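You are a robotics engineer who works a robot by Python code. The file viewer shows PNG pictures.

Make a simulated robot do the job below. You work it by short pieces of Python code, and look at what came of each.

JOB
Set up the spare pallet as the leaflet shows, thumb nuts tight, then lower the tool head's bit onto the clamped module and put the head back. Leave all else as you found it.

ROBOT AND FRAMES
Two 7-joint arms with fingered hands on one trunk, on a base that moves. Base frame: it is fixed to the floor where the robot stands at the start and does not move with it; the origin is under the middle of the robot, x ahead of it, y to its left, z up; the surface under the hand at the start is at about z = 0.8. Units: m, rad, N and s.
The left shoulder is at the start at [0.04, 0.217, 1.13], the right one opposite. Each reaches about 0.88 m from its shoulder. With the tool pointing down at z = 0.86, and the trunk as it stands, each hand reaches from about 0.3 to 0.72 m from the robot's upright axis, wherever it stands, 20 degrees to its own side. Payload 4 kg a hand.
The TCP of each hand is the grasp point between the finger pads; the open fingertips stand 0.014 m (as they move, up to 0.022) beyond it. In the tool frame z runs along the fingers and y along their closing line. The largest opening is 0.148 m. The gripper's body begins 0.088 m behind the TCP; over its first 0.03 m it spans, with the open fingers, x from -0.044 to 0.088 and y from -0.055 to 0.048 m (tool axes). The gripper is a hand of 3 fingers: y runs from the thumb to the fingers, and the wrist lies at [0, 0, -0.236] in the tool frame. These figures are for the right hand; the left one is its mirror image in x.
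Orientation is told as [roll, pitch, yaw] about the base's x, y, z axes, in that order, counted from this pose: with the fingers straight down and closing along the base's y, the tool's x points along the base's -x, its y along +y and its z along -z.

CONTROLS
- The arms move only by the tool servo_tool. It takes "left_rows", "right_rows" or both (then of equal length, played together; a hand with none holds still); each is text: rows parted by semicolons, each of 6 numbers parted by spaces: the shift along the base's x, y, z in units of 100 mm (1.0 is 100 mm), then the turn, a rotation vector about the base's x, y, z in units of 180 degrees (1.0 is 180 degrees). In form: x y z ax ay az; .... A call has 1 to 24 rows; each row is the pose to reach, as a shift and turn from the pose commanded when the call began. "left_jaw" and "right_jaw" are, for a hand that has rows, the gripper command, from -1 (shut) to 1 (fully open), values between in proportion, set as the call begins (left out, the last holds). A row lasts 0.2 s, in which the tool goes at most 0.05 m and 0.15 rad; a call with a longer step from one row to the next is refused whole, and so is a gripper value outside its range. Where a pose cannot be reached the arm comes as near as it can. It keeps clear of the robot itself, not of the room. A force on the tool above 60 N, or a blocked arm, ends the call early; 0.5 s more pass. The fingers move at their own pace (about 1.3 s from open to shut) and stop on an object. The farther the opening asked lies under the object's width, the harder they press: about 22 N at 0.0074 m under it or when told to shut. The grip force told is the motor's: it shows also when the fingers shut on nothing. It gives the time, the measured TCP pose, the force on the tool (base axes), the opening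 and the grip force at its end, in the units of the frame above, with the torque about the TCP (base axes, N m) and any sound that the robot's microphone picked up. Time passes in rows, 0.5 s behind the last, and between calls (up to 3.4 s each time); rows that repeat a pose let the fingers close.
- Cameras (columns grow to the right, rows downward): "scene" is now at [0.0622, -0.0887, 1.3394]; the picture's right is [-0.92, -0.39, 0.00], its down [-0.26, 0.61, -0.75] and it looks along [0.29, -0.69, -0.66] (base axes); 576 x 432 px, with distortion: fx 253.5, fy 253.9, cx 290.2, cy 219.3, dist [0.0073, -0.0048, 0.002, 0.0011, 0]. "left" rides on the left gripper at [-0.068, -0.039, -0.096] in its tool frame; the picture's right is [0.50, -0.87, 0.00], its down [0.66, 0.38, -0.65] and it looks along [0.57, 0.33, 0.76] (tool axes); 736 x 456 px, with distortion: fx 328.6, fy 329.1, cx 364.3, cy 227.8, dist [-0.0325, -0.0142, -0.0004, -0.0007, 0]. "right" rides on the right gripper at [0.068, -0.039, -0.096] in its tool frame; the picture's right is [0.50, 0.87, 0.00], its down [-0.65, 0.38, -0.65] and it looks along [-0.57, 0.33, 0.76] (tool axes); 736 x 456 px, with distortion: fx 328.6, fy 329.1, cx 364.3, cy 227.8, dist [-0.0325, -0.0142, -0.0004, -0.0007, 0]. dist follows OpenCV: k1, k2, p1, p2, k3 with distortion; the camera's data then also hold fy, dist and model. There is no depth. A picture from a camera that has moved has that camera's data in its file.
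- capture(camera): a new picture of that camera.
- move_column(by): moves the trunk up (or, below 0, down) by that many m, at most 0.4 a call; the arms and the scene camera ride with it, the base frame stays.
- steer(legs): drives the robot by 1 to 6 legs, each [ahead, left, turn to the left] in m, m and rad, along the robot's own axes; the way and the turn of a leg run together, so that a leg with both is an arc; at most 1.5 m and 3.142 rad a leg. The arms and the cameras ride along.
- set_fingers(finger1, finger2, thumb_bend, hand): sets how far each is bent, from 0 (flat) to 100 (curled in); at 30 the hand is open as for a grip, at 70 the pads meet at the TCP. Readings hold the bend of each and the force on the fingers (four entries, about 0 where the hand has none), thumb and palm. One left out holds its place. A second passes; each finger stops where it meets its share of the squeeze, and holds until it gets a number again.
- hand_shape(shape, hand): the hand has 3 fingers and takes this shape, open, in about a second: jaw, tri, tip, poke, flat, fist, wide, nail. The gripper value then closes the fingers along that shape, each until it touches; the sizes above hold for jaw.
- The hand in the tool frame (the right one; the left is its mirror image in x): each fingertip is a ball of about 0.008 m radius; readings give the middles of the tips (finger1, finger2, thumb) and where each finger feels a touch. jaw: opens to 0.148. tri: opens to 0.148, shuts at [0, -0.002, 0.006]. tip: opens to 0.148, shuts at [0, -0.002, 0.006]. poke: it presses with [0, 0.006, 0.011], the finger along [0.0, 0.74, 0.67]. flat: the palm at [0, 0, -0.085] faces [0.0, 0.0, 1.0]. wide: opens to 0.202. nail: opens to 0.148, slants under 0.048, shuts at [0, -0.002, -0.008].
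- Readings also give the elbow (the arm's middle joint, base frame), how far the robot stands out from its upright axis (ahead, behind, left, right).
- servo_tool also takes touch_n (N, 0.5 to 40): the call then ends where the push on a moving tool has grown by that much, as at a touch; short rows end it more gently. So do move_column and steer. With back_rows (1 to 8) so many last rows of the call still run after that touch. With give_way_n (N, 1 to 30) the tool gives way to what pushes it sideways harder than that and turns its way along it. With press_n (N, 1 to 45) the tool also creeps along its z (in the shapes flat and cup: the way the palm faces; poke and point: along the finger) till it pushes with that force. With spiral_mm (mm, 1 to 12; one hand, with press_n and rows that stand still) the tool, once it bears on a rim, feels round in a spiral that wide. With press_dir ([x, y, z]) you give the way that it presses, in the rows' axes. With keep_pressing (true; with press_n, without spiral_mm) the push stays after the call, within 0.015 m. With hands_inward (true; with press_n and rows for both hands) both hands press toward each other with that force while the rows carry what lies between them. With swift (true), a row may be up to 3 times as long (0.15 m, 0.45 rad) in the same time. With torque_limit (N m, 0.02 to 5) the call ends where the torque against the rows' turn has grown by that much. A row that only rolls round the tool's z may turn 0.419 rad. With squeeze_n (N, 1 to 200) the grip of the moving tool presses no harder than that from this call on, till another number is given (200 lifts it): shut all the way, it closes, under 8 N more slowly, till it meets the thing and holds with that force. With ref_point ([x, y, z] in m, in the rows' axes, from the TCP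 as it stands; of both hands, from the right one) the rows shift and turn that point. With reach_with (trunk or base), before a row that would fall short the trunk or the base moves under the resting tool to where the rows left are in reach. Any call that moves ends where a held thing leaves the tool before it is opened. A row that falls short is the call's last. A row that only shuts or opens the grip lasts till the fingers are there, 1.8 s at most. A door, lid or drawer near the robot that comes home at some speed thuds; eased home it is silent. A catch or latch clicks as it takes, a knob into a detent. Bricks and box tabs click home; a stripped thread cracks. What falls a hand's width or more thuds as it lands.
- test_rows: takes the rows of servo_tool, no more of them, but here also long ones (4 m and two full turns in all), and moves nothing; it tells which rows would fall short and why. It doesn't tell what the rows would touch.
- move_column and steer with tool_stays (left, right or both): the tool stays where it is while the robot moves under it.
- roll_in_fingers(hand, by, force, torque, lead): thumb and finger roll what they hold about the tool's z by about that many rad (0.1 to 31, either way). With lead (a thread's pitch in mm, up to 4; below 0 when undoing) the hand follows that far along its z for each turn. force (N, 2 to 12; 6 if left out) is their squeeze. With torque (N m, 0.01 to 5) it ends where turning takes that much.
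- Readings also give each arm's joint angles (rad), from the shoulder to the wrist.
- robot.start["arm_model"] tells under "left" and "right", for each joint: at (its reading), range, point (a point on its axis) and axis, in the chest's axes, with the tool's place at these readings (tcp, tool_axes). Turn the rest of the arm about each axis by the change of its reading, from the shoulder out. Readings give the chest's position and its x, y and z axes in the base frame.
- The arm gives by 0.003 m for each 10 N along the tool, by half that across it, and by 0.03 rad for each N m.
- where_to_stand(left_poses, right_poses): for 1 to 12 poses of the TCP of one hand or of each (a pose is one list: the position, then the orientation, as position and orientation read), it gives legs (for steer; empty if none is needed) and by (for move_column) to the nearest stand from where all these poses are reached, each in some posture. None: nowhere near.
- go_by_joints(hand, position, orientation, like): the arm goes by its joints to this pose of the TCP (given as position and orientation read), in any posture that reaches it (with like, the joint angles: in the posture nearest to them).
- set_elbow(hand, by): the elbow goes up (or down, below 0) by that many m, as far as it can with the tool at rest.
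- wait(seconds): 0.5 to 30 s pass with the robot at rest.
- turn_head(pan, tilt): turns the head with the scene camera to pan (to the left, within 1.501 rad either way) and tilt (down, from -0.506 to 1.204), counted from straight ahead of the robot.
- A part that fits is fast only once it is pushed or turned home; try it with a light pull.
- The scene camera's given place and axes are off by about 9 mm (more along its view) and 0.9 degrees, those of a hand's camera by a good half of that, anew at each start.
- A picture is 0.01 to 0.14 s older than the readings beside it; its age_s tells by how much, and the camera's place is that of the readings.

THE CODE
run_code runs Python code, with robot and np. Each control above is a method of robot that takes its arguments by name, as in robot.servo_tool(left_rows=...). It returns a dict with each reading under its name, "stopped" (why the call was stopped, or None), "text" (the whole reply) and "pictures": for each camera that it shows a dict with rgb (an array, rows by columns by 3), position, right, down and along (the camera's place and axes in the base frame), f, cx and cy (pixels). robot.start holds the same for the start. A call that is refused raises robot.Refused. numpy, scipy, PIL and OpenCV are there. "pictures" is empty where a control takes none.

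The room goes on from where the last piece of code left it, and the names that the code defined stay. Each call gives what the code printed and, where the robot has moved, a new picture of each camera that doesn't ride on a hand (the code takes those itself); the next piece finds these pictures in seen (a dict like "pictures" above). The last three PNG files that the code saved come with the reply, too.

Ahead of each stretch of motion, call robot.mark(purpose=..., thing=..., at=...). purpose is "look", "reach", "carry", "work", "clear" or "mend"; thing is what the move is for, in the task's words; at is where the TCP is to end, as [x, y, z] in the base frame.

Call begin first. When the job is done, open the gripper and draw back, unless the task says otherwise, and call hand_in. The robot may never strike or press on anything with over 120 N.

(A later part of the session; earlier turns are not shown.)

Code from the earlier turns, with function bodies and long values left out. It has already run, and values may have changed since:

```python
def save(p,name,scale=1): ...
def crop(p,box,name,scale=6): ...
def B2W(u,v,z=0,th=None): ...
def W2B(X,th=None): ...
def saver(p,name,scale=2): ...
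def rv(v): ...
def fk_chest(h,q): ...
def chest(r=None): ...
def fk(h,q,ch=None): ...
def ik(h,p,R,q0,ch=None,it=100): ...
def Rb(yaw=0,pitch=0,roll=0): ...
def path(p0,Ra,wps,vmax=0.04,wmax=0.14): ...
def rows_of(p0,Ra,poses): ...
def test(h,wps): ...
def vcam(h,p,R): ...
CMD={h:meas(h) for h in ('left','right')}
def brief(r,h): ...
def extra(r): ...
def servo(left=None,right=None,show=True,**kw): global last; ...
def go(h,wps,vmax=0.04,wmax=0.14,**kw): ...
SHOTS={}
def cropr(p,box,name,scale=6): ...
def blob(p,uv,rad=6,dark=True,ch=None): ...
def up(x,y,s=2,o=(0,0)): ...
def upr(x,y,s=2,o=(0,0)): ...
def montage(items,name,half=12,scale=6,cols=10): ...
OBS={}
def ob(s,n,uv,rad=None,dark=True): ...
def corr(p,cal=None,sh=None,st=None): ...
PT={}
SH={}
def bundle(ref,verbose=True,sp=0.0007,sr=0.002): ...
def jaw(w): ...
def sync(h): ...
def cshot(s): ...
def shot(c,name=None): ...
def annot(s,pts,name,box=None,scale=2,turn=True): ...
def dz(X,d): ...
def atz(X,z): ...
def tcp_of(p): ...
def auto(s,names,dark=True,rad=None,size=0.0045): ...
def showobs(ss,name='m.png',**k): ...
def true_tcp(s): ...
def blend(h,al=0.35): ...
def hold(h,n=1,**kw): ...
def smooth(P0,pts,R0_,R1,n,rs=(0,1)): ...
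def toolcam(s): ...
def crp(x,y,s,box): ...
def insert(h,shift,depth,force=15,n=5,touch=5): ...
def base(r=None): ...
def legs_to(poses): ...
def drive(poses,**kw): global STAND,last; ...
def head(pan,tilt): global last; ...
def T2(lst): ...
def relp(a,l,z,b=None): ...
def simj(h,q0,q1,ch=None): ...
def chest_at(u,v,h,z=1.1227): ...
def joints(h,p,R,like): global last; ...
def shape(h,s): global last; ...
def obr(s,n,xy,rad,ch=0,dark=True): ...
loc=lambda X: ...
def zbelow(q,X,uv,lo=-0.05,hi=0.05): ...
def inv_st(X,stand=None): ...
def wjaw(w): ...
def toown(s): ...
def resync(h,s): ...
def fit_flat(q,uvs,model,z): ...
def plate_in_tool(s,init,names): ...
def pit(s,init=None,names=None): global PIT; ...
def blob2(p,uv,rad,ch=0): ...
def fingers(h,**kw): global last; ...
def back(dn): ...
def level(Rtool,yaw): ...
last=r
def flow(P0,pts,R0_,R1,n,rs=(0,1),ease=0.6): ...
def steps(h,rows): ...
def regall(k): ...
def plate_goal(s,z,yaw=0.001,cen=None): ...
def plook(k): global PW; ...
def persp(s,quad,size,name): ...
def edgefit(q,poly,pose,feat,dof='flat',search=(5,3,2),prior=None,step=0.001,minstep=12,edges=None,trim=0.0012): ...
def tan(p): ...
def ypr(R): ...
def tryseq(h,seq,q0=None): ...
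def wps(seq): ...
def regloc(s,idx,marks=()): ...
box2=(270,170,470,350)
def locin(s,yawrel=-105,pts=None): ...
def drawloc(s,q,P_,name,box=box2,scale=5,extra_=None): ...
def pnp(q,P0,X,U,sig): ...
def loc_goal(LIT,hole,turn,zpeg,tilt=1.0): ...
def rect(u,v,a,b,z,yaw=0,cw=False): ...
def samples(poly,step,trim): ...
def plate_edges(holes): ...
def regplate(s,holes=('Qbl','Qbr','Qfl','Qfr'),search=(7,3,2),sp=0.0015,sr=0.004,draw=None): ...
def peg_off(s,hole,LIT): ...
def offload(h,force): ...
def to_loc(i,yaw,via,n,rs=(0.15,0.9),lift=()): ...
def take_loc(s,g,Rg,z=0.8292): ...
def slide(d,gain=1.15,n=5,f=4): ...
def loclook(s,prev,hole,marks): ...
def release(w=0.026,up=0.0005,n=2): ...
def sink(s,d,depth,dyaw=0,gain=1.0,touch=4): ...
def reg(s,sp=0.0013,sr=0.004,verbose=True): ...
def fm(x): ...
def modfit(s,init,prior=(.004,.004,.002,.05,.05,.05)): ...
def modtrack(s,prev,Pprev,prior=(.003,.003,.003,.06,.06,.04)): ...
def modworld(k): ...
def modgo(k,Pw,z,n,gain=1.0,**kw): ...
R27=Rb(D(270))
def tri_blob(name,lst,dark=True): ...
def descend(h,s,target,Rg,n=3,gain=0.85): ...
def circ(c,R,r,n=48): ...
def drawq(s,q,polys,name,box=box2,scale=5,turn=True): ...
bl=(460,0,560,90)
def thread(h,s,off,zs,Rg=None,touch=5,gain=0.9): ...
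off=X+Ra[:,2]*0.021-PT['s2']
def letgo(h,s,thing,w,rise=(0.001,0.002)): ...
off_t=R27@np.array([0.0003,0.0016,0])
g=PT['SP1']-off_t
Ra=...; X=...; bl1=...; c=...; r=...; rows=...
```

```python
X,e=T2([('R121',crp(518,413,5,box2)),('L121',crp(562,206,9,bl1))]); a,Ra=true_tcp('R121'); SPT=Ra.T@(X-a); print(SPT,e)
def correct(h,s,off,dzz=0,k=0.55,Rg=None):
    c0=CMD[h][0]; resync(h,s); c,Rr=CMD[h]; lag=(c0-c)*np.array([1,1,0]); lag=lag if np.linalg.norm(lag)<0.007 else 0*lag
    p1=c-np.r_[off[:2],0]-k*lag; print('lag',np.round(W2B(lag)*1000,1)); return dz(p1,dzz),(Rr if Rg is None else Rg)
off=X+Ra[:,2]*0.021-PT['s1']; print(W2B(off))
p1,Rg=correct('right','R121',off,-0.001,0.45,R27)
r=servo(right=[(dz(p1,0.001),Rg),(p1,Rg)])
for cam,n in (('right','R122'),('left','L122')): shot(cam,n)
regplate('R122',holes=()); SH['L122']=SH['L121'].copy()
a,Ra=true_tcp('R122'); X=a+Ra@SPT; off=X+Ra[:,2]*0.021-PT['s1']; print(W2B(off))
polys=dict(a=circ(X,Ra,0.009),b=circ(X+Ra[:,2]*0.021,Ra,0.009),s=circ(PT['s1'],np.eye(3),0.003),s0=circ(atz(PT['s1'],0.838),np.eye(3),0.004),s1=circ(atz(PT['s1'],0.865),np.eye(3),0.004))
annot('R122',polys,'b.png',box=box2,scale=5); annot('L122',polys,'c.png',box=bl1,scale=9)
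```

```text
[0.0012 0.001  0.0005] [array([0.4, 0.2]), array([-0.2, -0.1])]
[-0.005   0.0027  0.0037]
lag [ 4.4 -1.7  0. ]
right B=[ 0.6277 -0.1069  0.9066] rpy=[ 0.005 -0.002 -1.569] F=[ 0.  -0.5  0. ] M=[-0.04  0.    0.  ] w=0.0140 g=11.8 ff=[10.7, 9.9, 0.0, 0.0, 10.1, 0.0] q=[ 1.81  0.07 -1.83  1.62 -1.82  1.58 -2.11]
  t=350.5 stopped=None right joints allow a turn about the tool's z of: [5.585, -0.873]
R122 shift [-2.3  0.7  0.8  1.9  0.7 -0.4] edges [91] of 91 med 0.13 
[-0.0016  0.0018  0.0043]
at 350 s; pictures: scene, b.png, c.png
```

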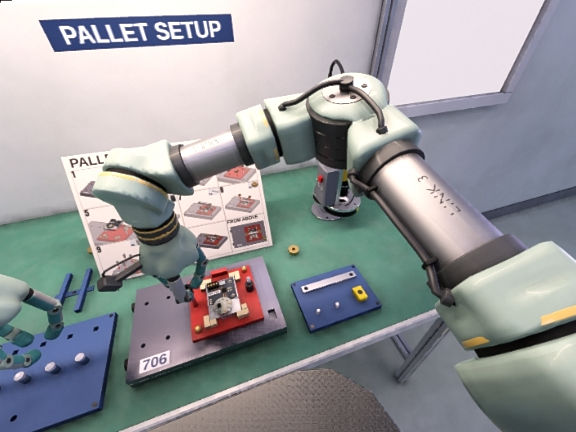

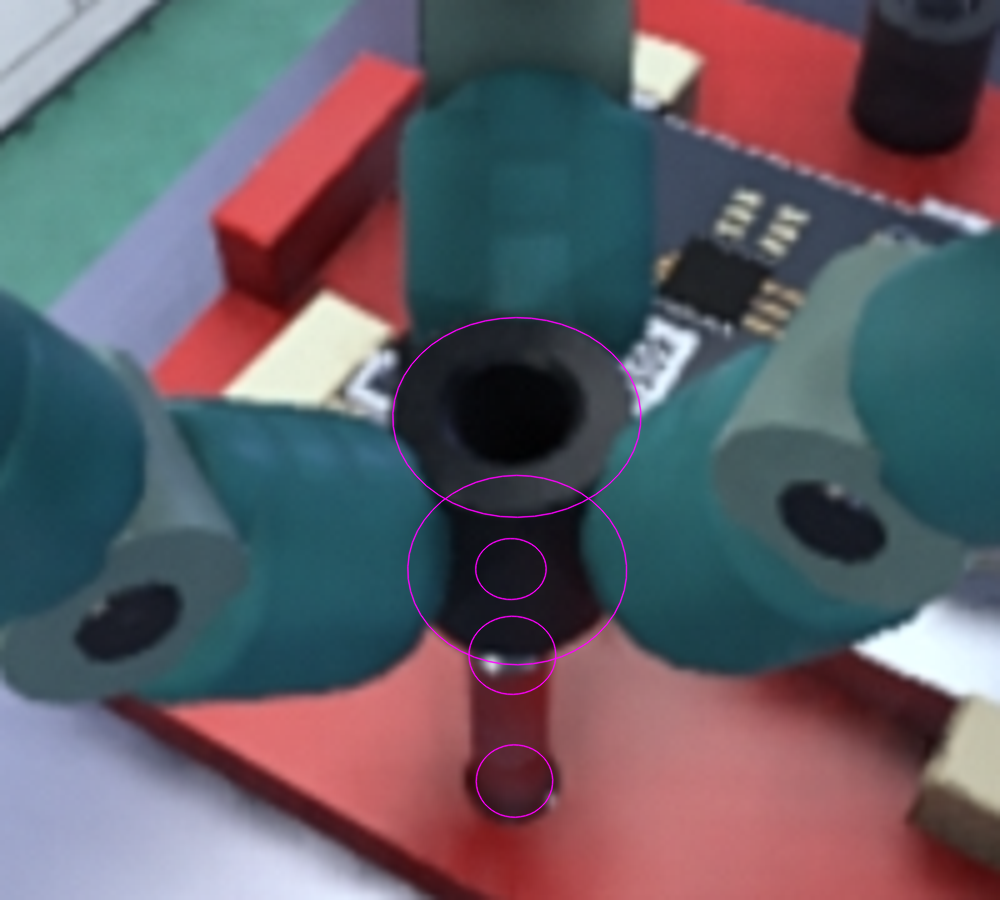

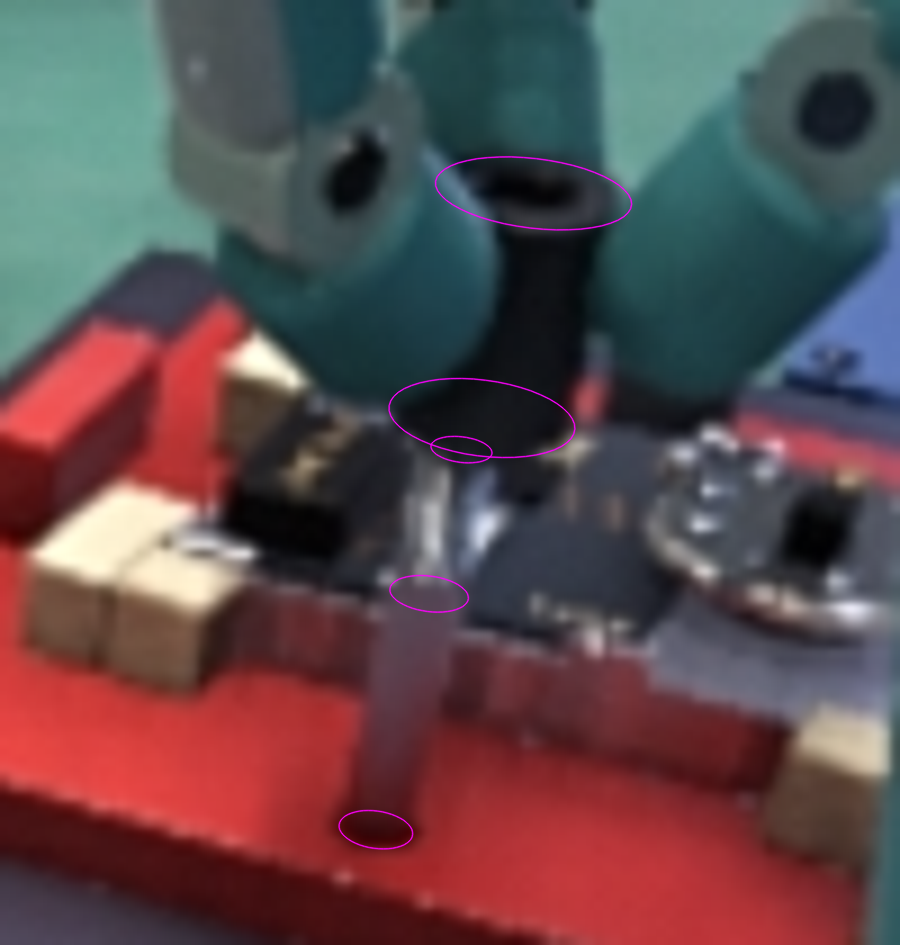

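```python
r=thread('right','R122',B2W(-0.0011,0.0012,0),[0.001,0.004,0.007,0.012,0.017,0.022,0.027,0.032,0.037,0.041,0.044,0.047],R27,gain=1.0); print(r['right_fingertips'])
for cam,n in (('right','R123'),('left','L123')): shot(cam,n)
regplate('R123',holes=()); print(W2B(true_tcp('R123')[0])); cropr(SHOTS['R123'],box2,'a.png',5); cropr(SHOTS['L123'],(400,25,540,160),'b.png',7)
```

```text
right B=[ 0.6303 -0.1064  0.8601] rpy=[-0.005 -0.002 -1.568] F=[-1.6 -1.3  1.8] M=[0.01 0.   0.01] w=0.0139 g=12.1 ff=[10.9, 10.0, 0.1, 0.0, 10.9, 0.0] q=[ 1.73  0.06 -1.87  1.61 -1.86  1.52 -2.09]
  t=353.3 stopped=None right joints allow a turn about the tool's z of: [5.585, -0.873]
[[0.0127, 0.0079, 0.0055], [-0.0121, 0.006, 0.0044], [0.0004, -0.0141, 0.0059]]
R123 shift [-1.3  0.1  0.7  4.7 -1.3 -0.3] edges [75] of 75 med 0.16 
[ 0.6282 -0.1078  0.8603]
at 353 s; pictures: scene, a.png, b.png
```

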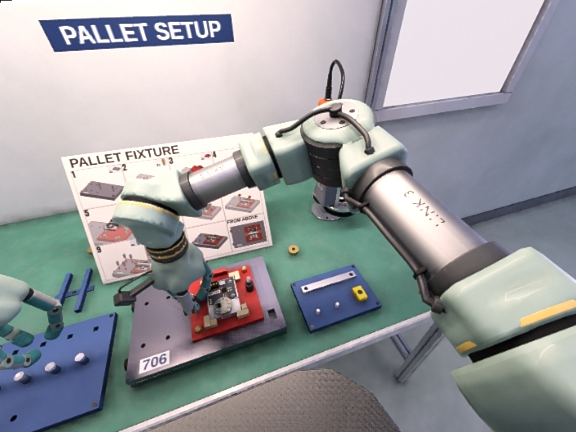

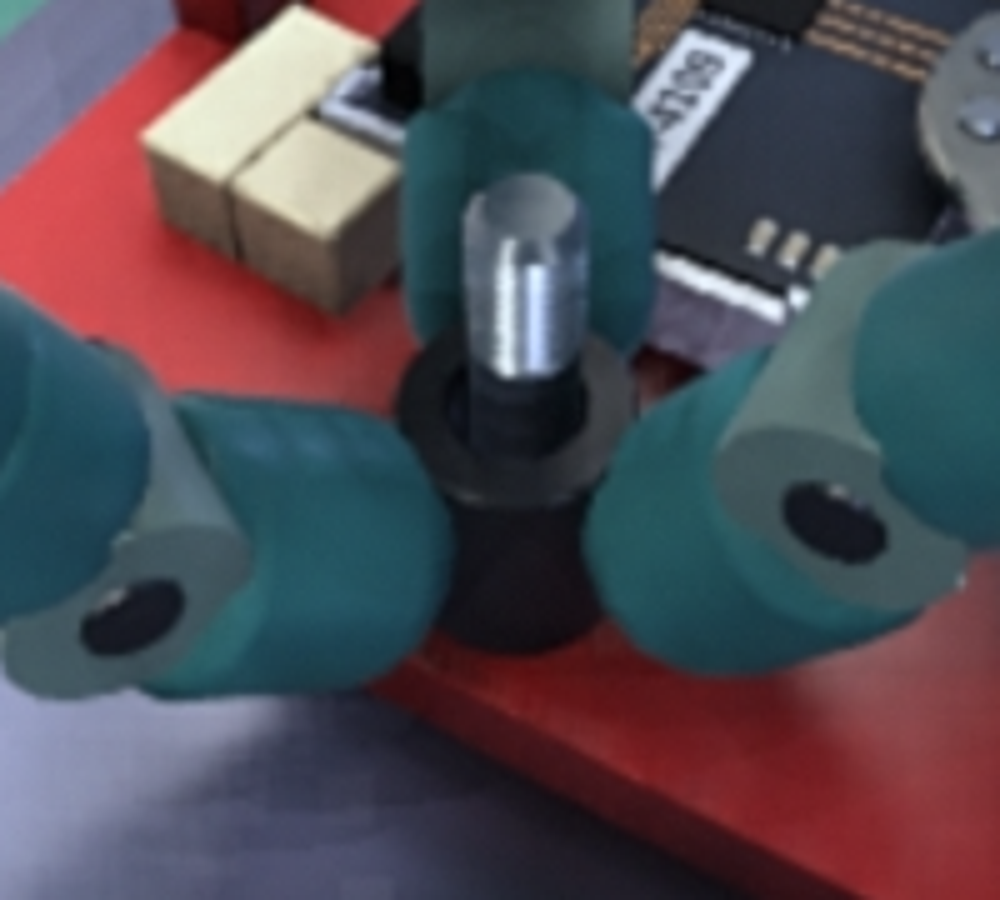

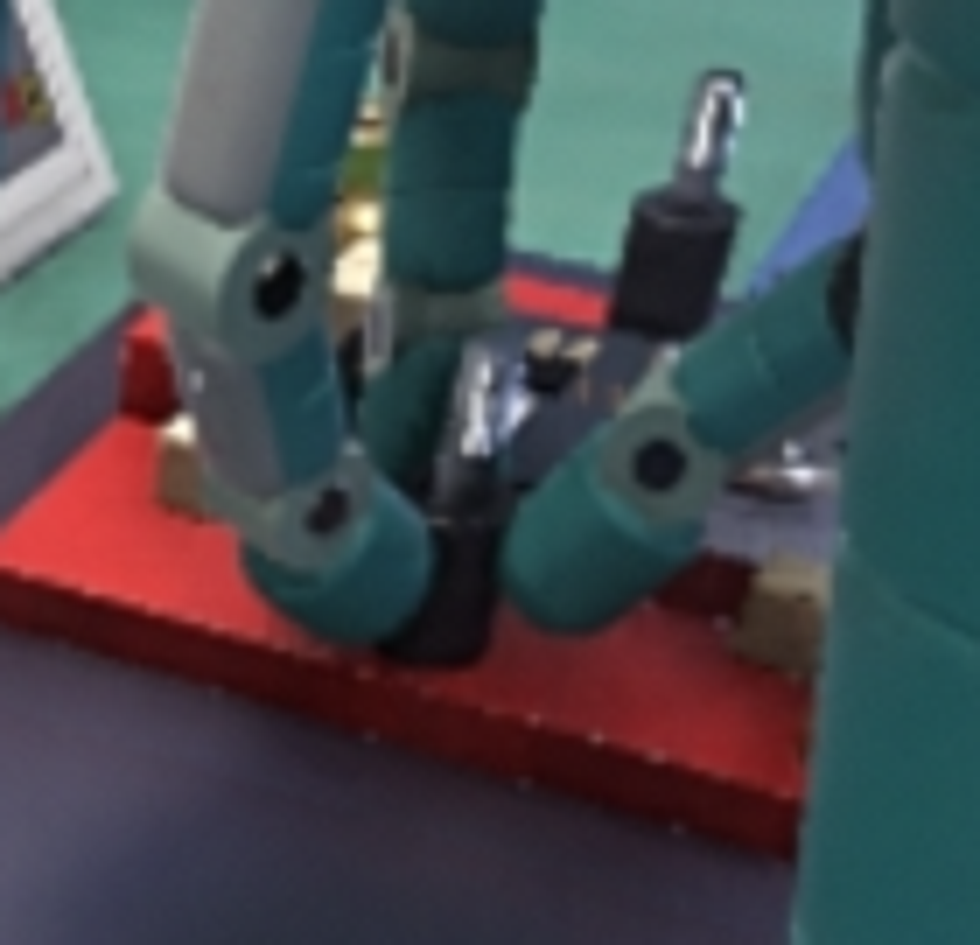

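```python
q=cshot('R102'); cropr(SHOTS['R102'],(455,140,535,200),'a.png',14); cropr(SHOTS['R120'],(220,295,290,350),'b.png',14); cropr(SHOTS['R113'],(485,115,530,150),'c.png',20)
```

```text
at 353 s; pictures: a.png, b.png, c.png
```

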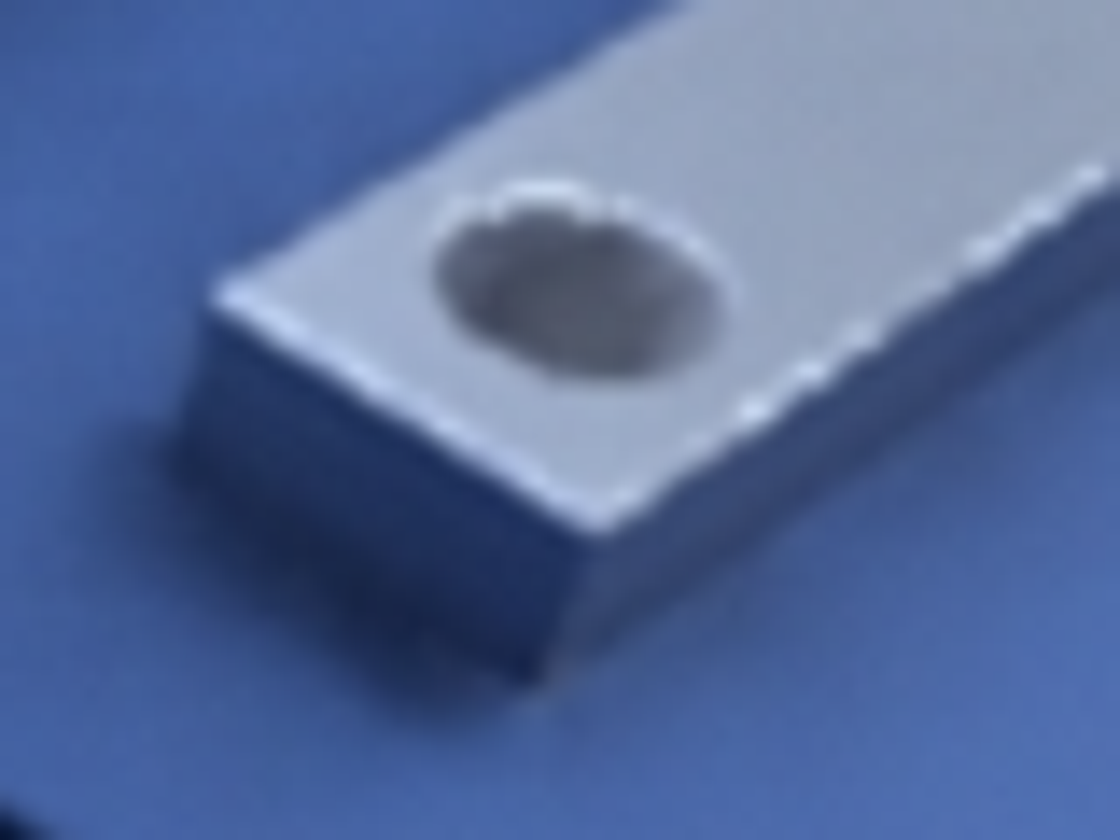

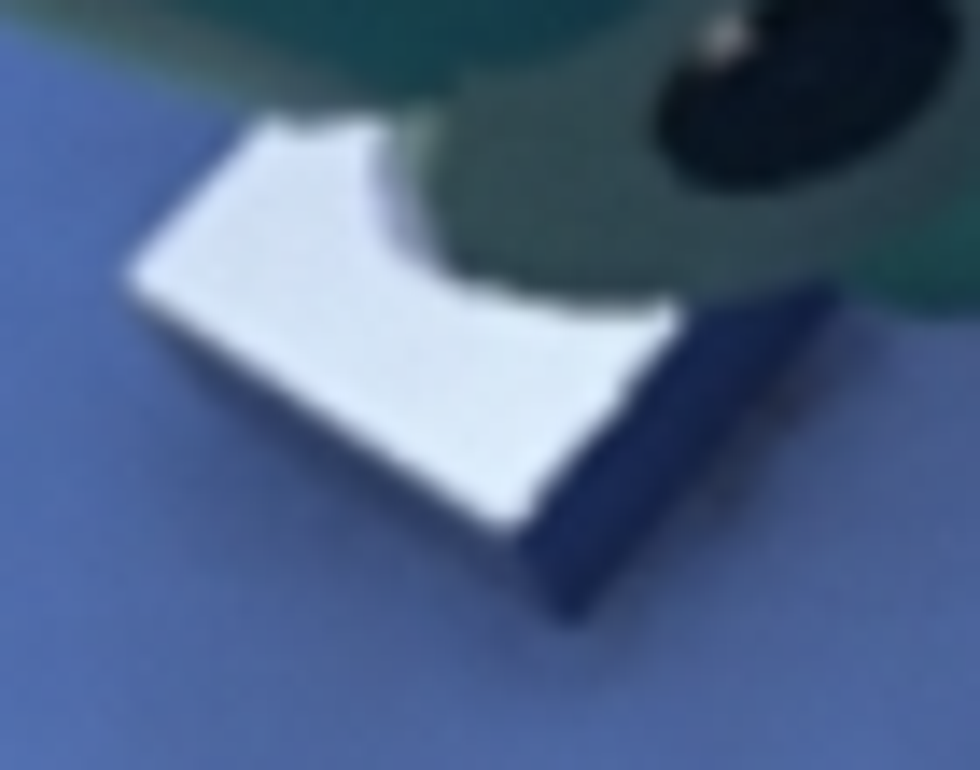

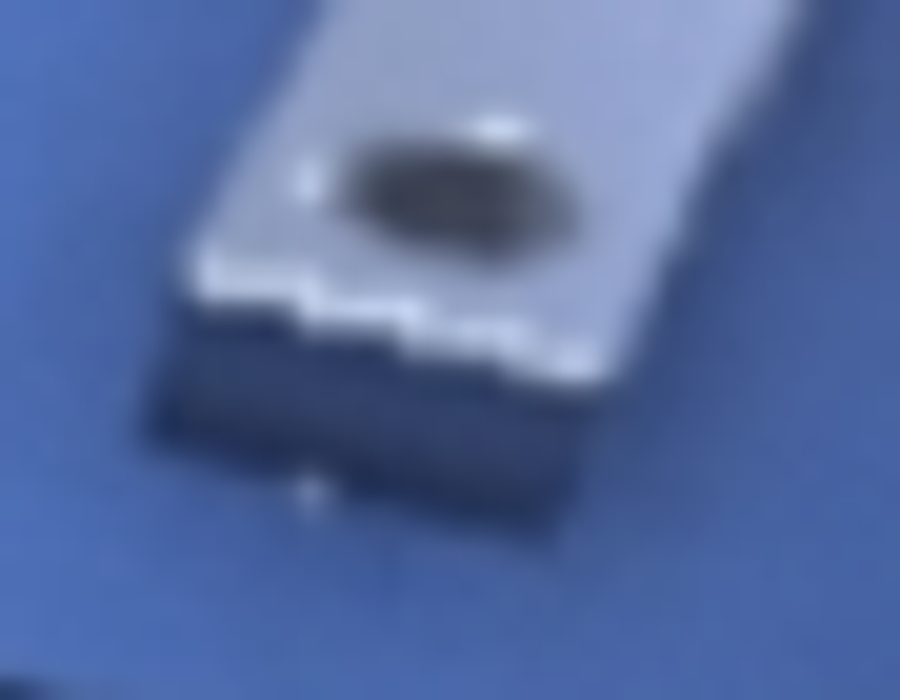

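```python
print({k:np.round(W2B(v),4).tolist() for k,v in PT.items()})
```

```text
{'A': [0.6762, -0.0053, 0.8278], 'B': [0.6762, -0.0493, 0.8279], 'C': [0.5843, -0.0051, 0.8278], 'D': [0.5844, -0.0491, 0.8279], 'E': [0.5722, -0.109, 0.8278], 'F': [0.6822, -0.2208, 0.8278], 'Hs': [0.7837, 0.1679, 0.8035], 'LbL': [0.6827, 0.2658, 0.8141], 'LbR': [0.6822, 0.0697, 0.8142], 'LfL': [0.5161, 0.2657, 0.8141], 'LfR': [0.5163, 0.07, 0.8143], 'RbL': [0.6218, -0.3247, 0.8146], 'RbR': [0.6216, -0.4802, 0.8146], 'RfL': [0.5163, -0.3245, 0.8147], 'RfR': [0.5163, -0.48, 0.8145], 'p1': [0.5395, 0.1916, 0.8342], 'p2': [0.5394, 0.2378, 0.8344], 's1': [0.6286, -0.1071, 0.88], 's2': [0.6287, -0.223, 0.88], 'h1': [0.5394, 0.1916, 0.8127], 'PE': [0.9904, -0.7015, 0.81], 'PF': [1.0569, -0.5588, 0.81], 'Pbl': [0.9732, -0.6001, 0.81], 'Pbr': [1.0421, -0.5743, 0.8101], 'Pfl': [1.0074, -0.6916, 0.81], 'Pfr': [1.0765, -0.6656, 0.81], 'Ps1': [0.9688, -0.6484, 0.81], 'Ps2': [1.0777, -0.6076, 0.81], 'Tk1': [0.8585, -0.5699, 0.8065], 'bit': [0.9437, -0.5356, 0.8233], 'Tk2': [0.8204, -0.505, 0.8065], 'Tk3': [0.8976, -0.5037, 0.8065], 'Qbl': [0.6728, -0.1281, 0.838], 'Qbr': [0.6728, -0.2021, 0.838], 'Qfl': [0.575, -0.1281, 0.838], 'Qfr': [0.575, -0.2021, 0.838], 'K0': [0.6621, 0.0941, 0.825], 'K1': [0.6621, 0.1401, 0.825], 'K2': [0.6621, 0.1861, 0.825], 'K3': [0.6621, 0.2321, 0.825], 'K0_0': [0.6676, 0.0886, 0.825], 'K0_1': [0.6677, 0.1116, 0.825], 'K0_5': [0.6446, 0.0887, 0.825], 'K1_0': [0.6676, 0.1346, 0.825], 'K1_1': [0.6677, 0.1576, 0.825], 'K1_5': [0.6446, 0.1347, 0.825], 'K2_0': [0.6676, 0.1806, 0.825], 'K2_1': [0.6677, 0.2036, 0.825], 'K2_5': [0.6446, 0.1807, 0.825], 'K3_0': [0.6676, 0.2266, 0.825], 'K3_1': [0.6677, 0.2496, 0.825], 'K3_5': [0.6446, 0.2267, 0.825], 'T0': [0.6615, 0.0944, 0.813],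 'T1': [0.6615, 0.1404, 0.813], 'T2': [0.6615, 0.1864, 0.813], 'T3': [0.6615, 0.2324, 0.813], 'Mc1': [0.649, -0.5514, 0.8103], 'Mc2': [0.6271, -0.4934, 0.8103], 'Mb3': [0.5685, -0.5816, 0.8003], 'SP1': [0.558, -0.3741, 0.8362], 'SP2': [0.5649, -0.4123, 0.8359], 'bL': [0.5992, -0.3443, 0.822], 'bR': [0.5991, -0.4602, 0.8223], 'N2': [0.727, -0.3607, 0.8156], 'TG': [0.548, -0.4525, 0.8291]}
at 353 s; pictures: none, as the robot has not moved
```

```python
pS=shot('scene','S124'); pL=shot('left','L124'); pR=shot('right','R124')
save(pS,'a.png',2); saver(pL,'b.png',2); saver(pR,'c.png',2)
print(last['text'])
```

```text
clock: 353.3
left_position: [0.5996, -0.1245, 0.9147]
left_orientation: [0.007, 0.0, 2.203]
left_force: [-0.1, 0.5, 0.7]
left_moment: [-0.02, 0.0, -0.02]
left_gripper_width: 0.0214
left_grip_force: 0.0
left_shape: jaw
left_bend: [64.0, 64.0, 64.0]
left_finger forces: [0.0, 0.0, 0.0, 0.0, 0.1, 0.1]
left_fingertips: [[-0.016, 0.0103, 0.0057], [0.0162, 0.0099, 0.0061], [0.0006, -0.0186, 0.0064]]
left_joint angles: [1.689, 1.014, -1.632, 2.053, -2.112, 1.913, 1.459]
left_elbow: [0.5302, 0.1488, 1.1514]
right_position: [0.5353, -0.3494, 0.8601]
right_orientation: [-0.005, -0.002, -1.979]
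right_force: [-2.0, -0.6, 1.8]
right_moment: [0.01, 0.0, 0.01]
right_gripper_width: 0.0139
right_grip_force: 12.1
right_shape: wide
right_bend: [66.0, 67.0, 66.0]
right_finger forces: [10.9, 10.0, 0.1, 0.0, 10.9, 0.0]
right_fingertips: [[0.0127, 0.0079, 0.0055], [-0.0121, 0.006, 0.0044], [0.0004, -0.0141, 0.0059]]
right_touch: [[0.0092, 0.0051, 0.0053], [-0.0065, 0.0039, 0.0047], [0.001, -0.007, 0.0052]]
right_joint angles: [1.728, 0.065, -1.871, 1.606, -1.862, 1.52, -2.087]
right_elbow: [0.3802, -0.5726, 1.1748]
right joints allow a turn about the tool's z of: [5.585, -0.873]
trunk travel left (down, up): [-0.296, 0.21]
robot x, y, heading: [0.0921, -0.2186, -0.41]
stands out: [0.518, 0.276, 0.58, 0.28]
chest position: [0.0988, -0.2204, 1.1248]
chest axes: [[0.9187, -0.3949, -0.0044], [0.3949, 0.9187, -0.0015], [0.0046, -0.0003, 1.0]]
head pan, tilt: [-0.353, 0.7]
at 353 s; pictures: a.png, b.png, c.png
```

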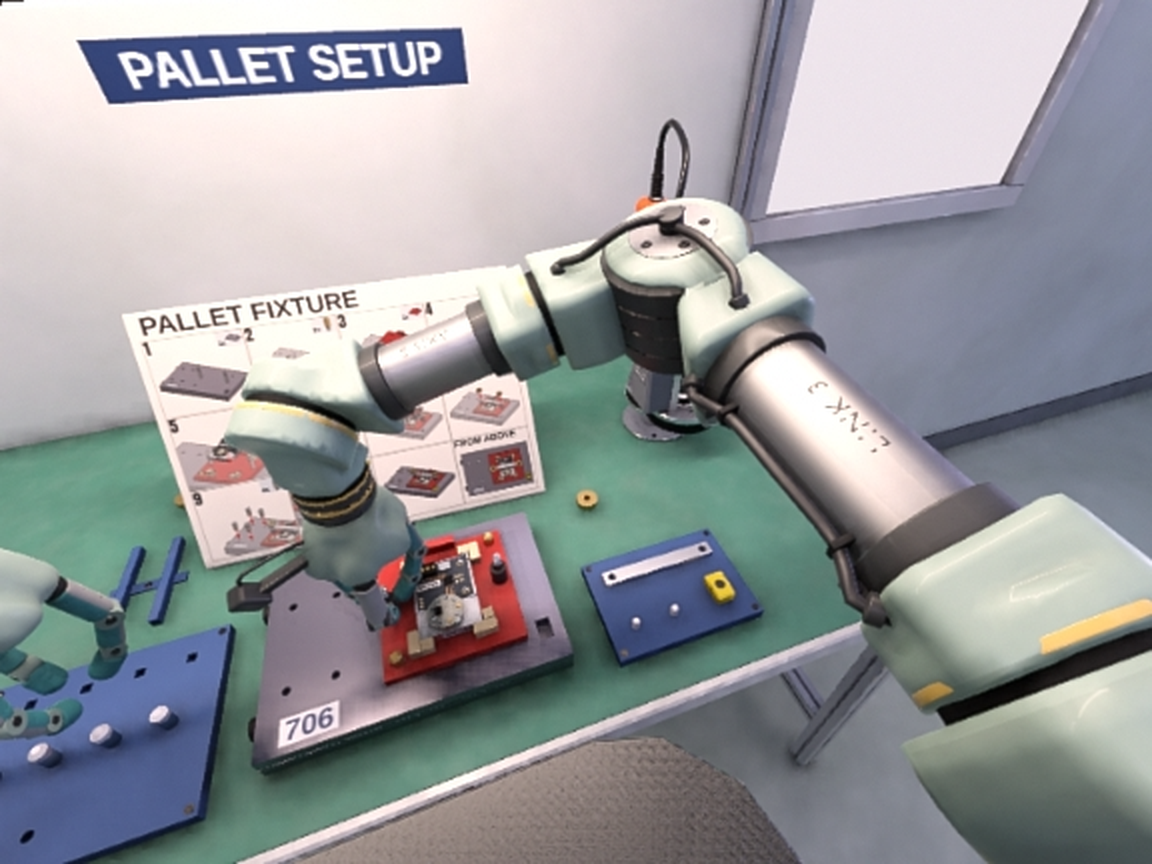

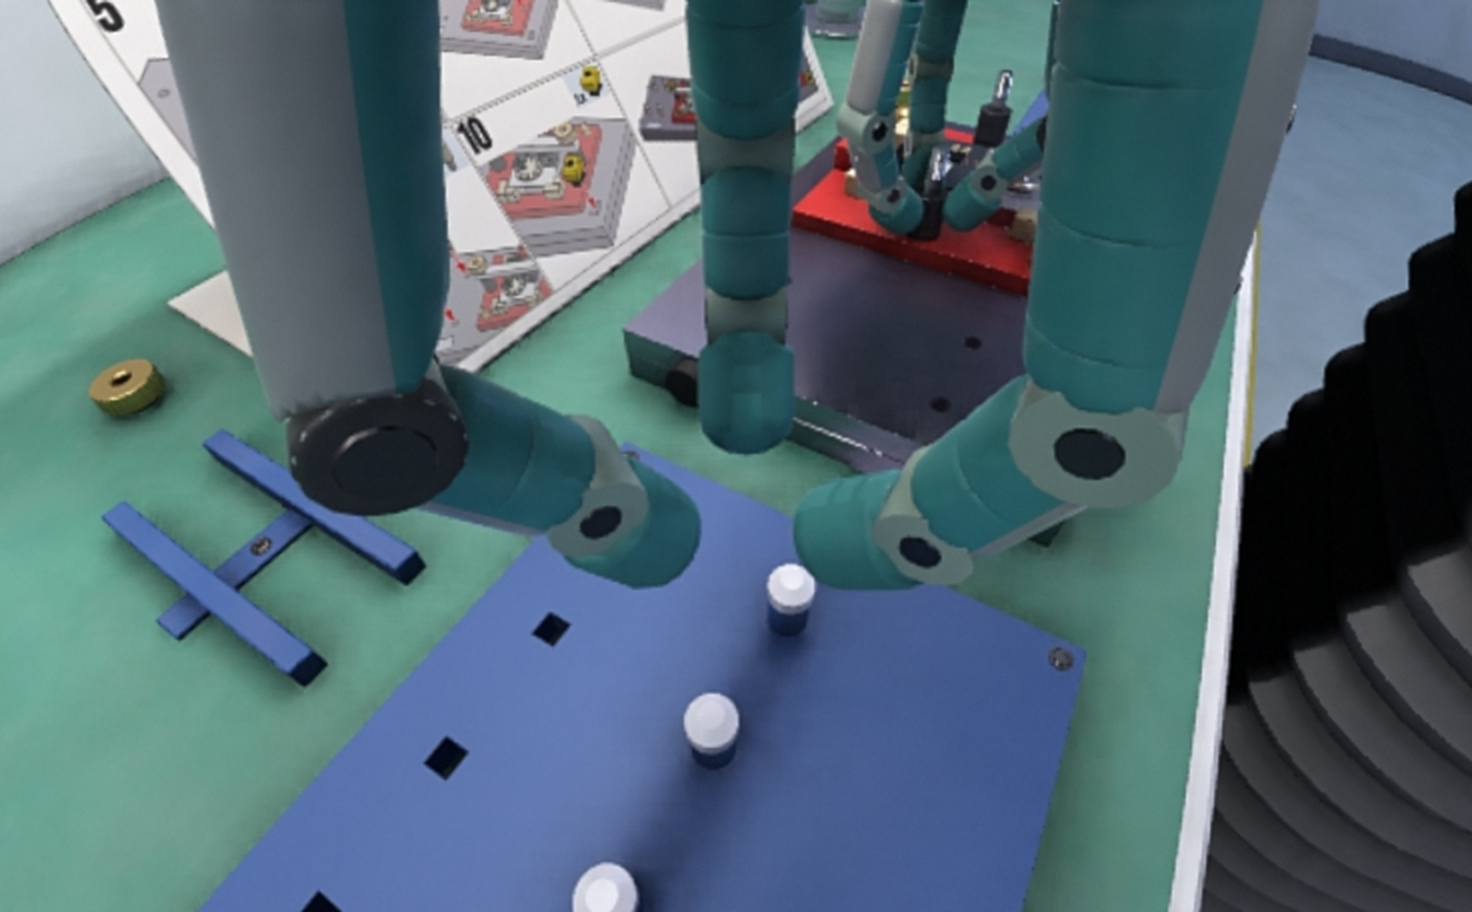

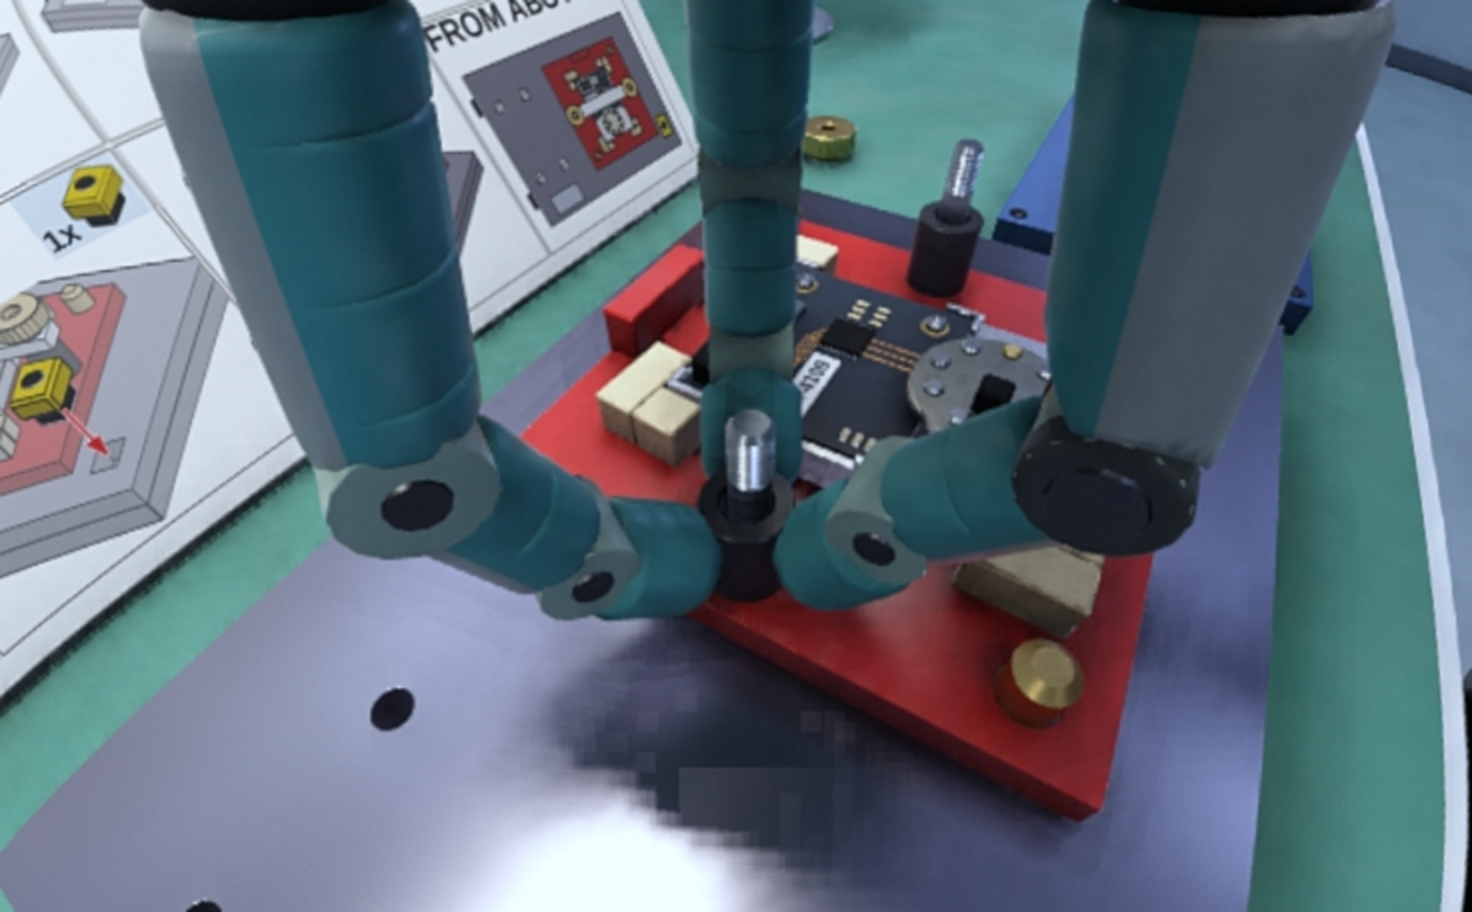

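```python
print([ (k,SHOTS[k]['stand']) for k in SHOTS])
import os
print([f for f in os.listdir('.') if f.endswith('.png')][:200])
```

```text
[('S0', 0), ('S1', 0), ('S2', 0), ('S5', 1), ('S6', 1), ('R0', 0), ('R6', 1), ('L6', 1), ('L7', 1), ('L8', 1), ('S8', 1), ('L9', 1), ('S9', 1), ('L10', 1), ('L11', 1), ('L12', 1), ('L13', 1), ('L14', 1), ('L15', 1), ('L16', 1), ('L17', 1), ('S17', 1), ('L18', 1), ('L19', 1), ('L20', 1), ('L21', 1), ('L22', 1), ('L23', 1), ('L24', 1), ('S24', 1), ('S25', 2), ('R25', 2), ('L25', 2), ('S26', 3), ('R26', 3), ('R27', 3), ('S27', 3), ('R28', 3), ('R29', 3), ('R30', 3), ('R31', 3), ('R32', 3), ('R33', 3), ('R34', 3), ('R35', 3), ('S37', 3), ('R37', 3), ('R38', 4), ('S38', 4), ('R39', 4), ('R40', 4), ('R41', 4), ('R42', 4), ('R43', 4), ('S43', 4), ('R44', 4), ('R45', 4), ('R46', 4), ('R47', 4), ('R48', 4), ('R49', 5), ('R50', 5), ('S50', 5), ('L50', 5), ('R51', 5), ('R52', 5), ('S52', 5), ('R53', 5), ('R54', 5), ('R55', 5), ('R56', 5), ('R57', 5), ('R58', 6), ('S58', 6), ('L58', 6), ('R59', 6), ('R60', 6), ('R61', 6), ('S61', 6), ('R62', 6), ('R63', 6), ('R64', 6), ('R65', 6), ('R66', 6), ('L66', 6), ('S66', 6), ('R67', 6), ('L67', 6), ('S67', 6), ('R68', 6), ('L68', 6), ('S68', 6), ('R69', 6), ('L69', 6), ('S69', 6), ('R70', 6), ('L70', 6), ('S70', 6), ('R71', 6), ('L71', 6), ('S71', 6), ('L72', 6), ('L73', 6), ('L74', 6), ('S74', 6), ('R75', 6), ('L75', 6), ('S75', 6), ('L76', 6), ('L77', 6), ('L78', 6), ('L79', 6), ('L80', 6), ('L81', 6), ('L82', 6), ('L83', 6), ('R84', 6), ('L84', 6), ('S84', 6), ('L85', 6), ('R86', 6), ('L86', 6), ('S86', 6), ('L87', 6), ('L88', 6), ('L89', 6), ('R89', 6), ('L90', 6), ('R90', 6), ('L91', 6), ('R91', 6), ('R92', 6), ('L92', 6), ('S92', 6), ('L93', 6), ('R94', 6), ('L94', 6), ('S94', 6), ('L95', 6), ('R96',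 6), ('L96', 6), ('S96', 6), ('L97', 6), ('R98', 6), ('L98', 6), ('S98', 6), ('L99', 6), ('R99', 6), ('L100', 6), ('R100', 6), ('R101', 6), ('L101', 6), ('S101', 6), ('R102', 6), ('R103', 6), ('R104', 6), ('R105', 6), ('R106', 6), ('R107', 6), ('R108', 6), ('R109', 6), ('L109', 6), ('S109', 6), ('R110', 6), ('L110', 6), ('R111', 6), ('L111', 6), ('R112', 6), ('L112', 6), ('S112', 6), ('R113', 6), ('L113', 6), ('R114', 6), ('L114', 6), ('R115', 6), ('L115', 6), ('R116', 6), ('L116', 6), ('S116', 6), ('R117', 6), ('R118', 6), ('L118', 6), ('R119', 6), ('L119', 6), ('R120', 6), ('L120', 6), ('R121', 6), ('L121', 6), ('R122', 6), ('L122', 6), ('R123', 6), ('L123', 6), ('S124', 6), ('L124', 6), ('R124', 6)]
['s3.png', 's5.png', 'r.png', 's6.png', 'L66.png', 'a.png', 's4.png', 'c.png', 'scene.png', 'S66.png', 's2.png', 's1.png', 'R66.png', 'l.png', 'left.png', 'm.png', 'b.png', 'right.png']
at 353 s; pictures: none, as the robot has not moved
```

```python
saver(SHOTS['L14'],'a.png',2); saver(SHOTS['R118'],'b.png',2); saver(SHOTS['R117'],'c.png',2)
```

```text
at 353 s; pictures: a.png, b.png, c.png
```

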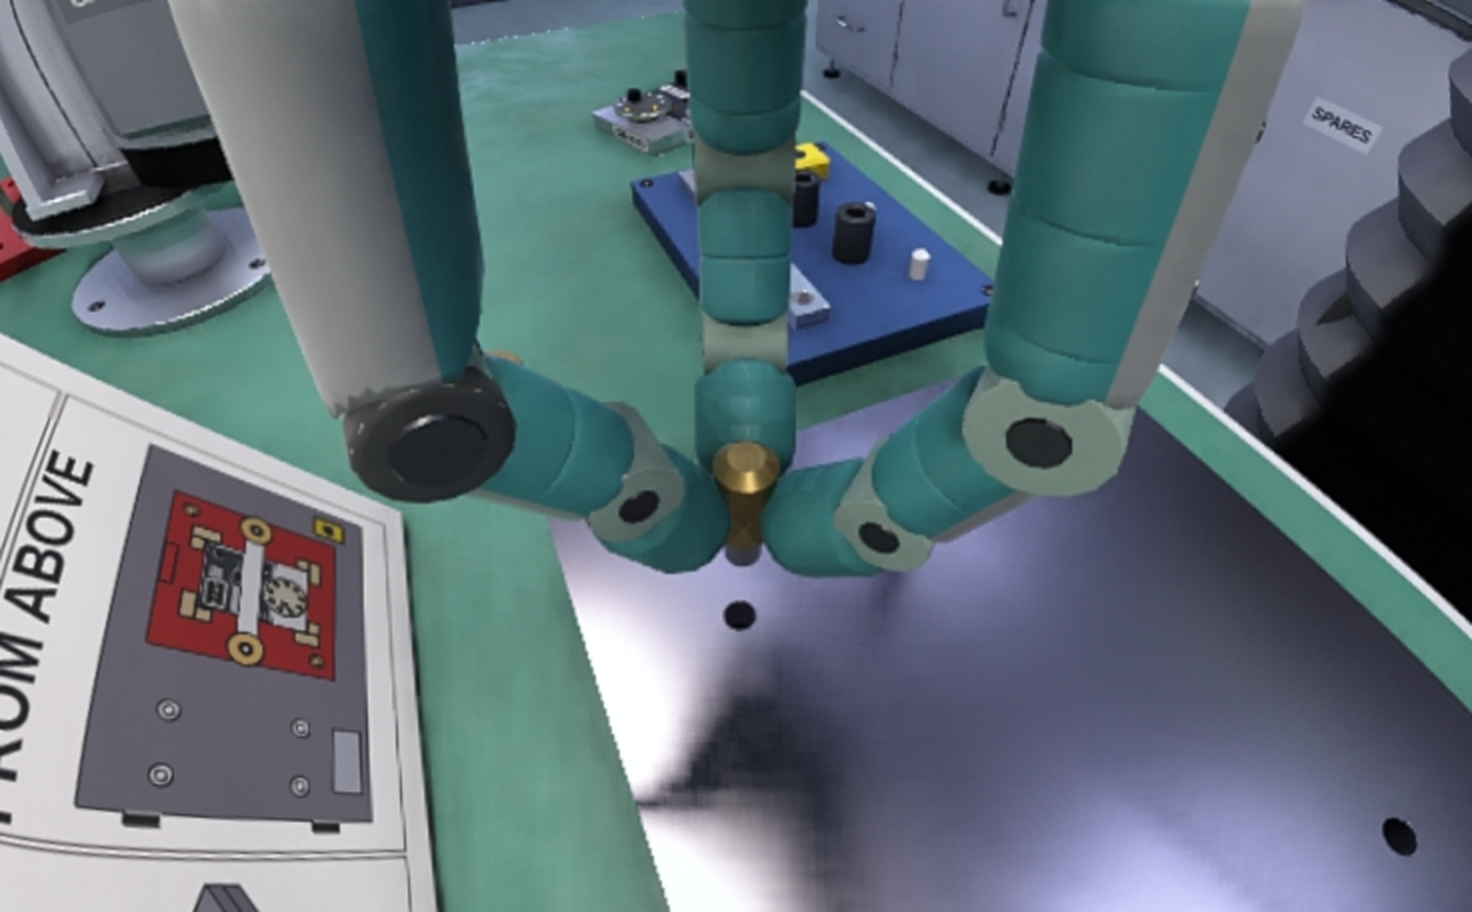

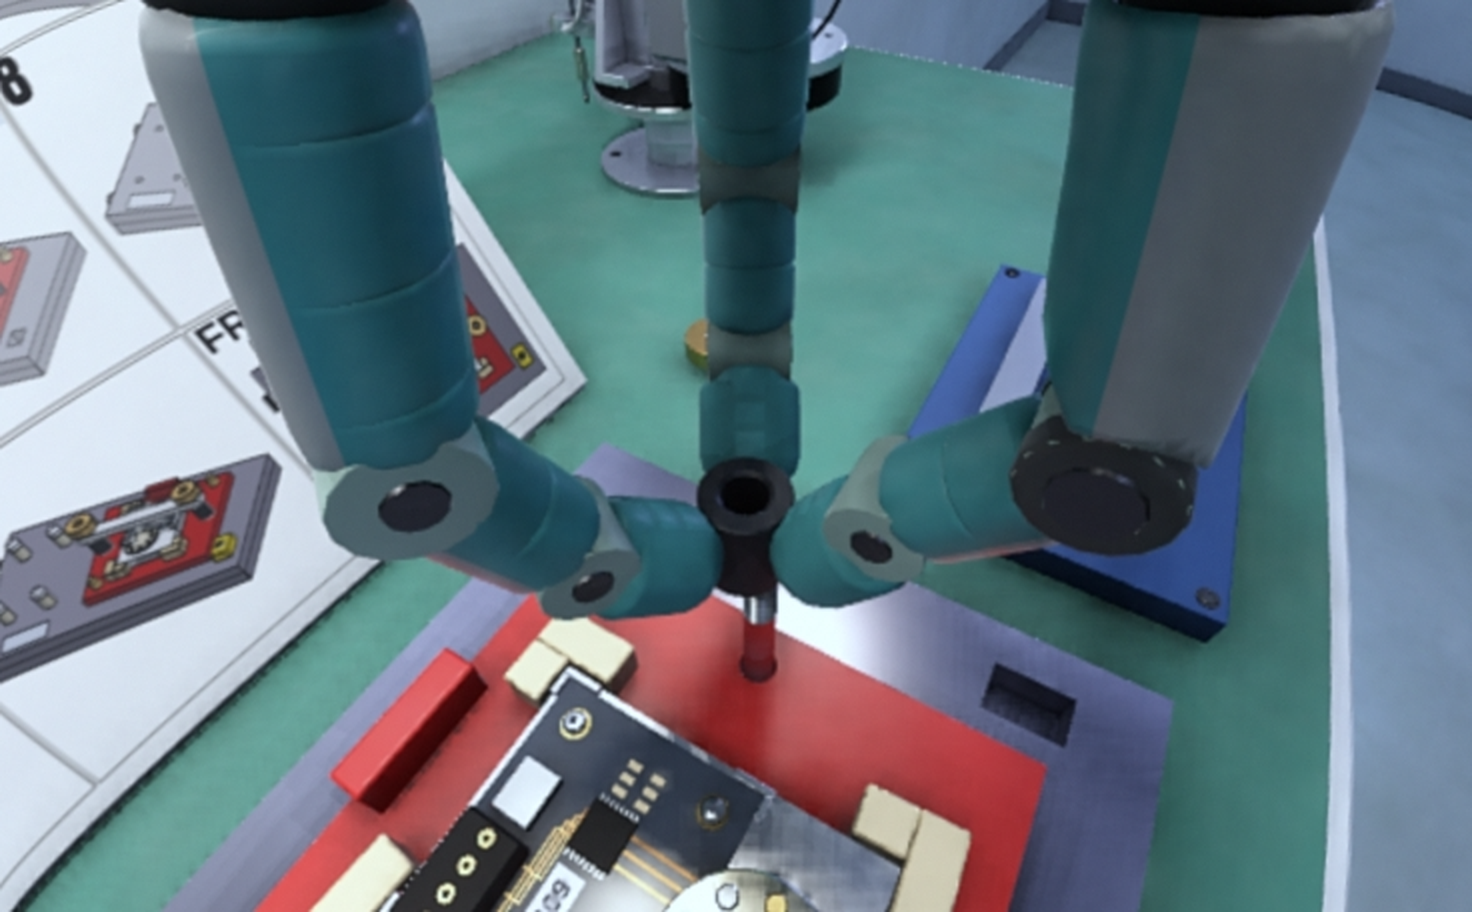

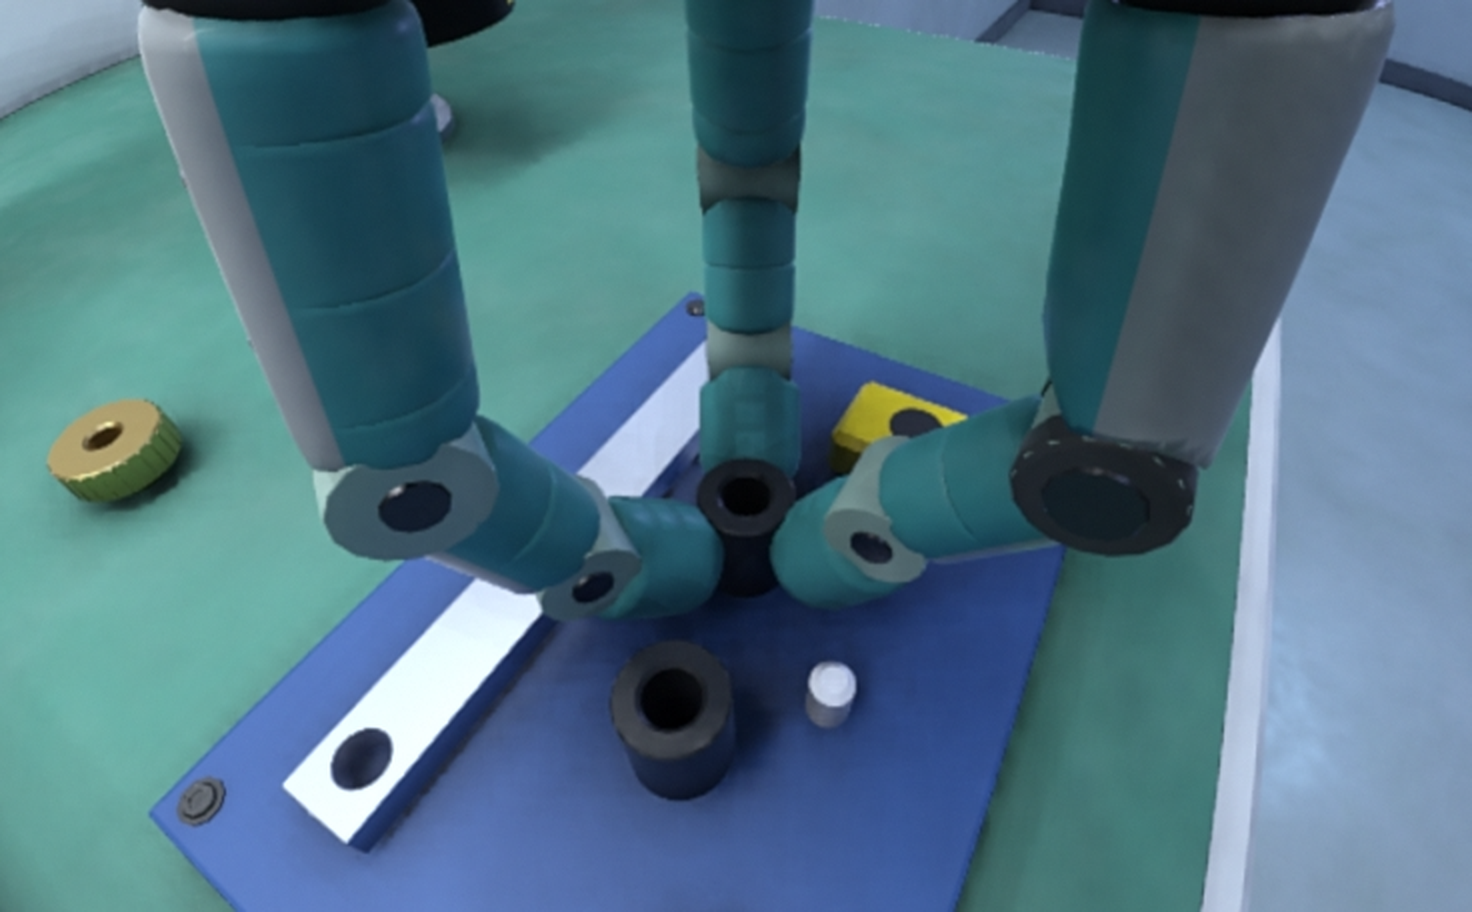

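```python
saver(SHOTS['R119'],'a.png',2); saver(SHOTS['R120'],'b.png',2); crop(SHOTS['S6'],(0,0,576,432),'c.png',2.5)
```

```text
at 353 s; pictures: a.png, b.png, c.png
```

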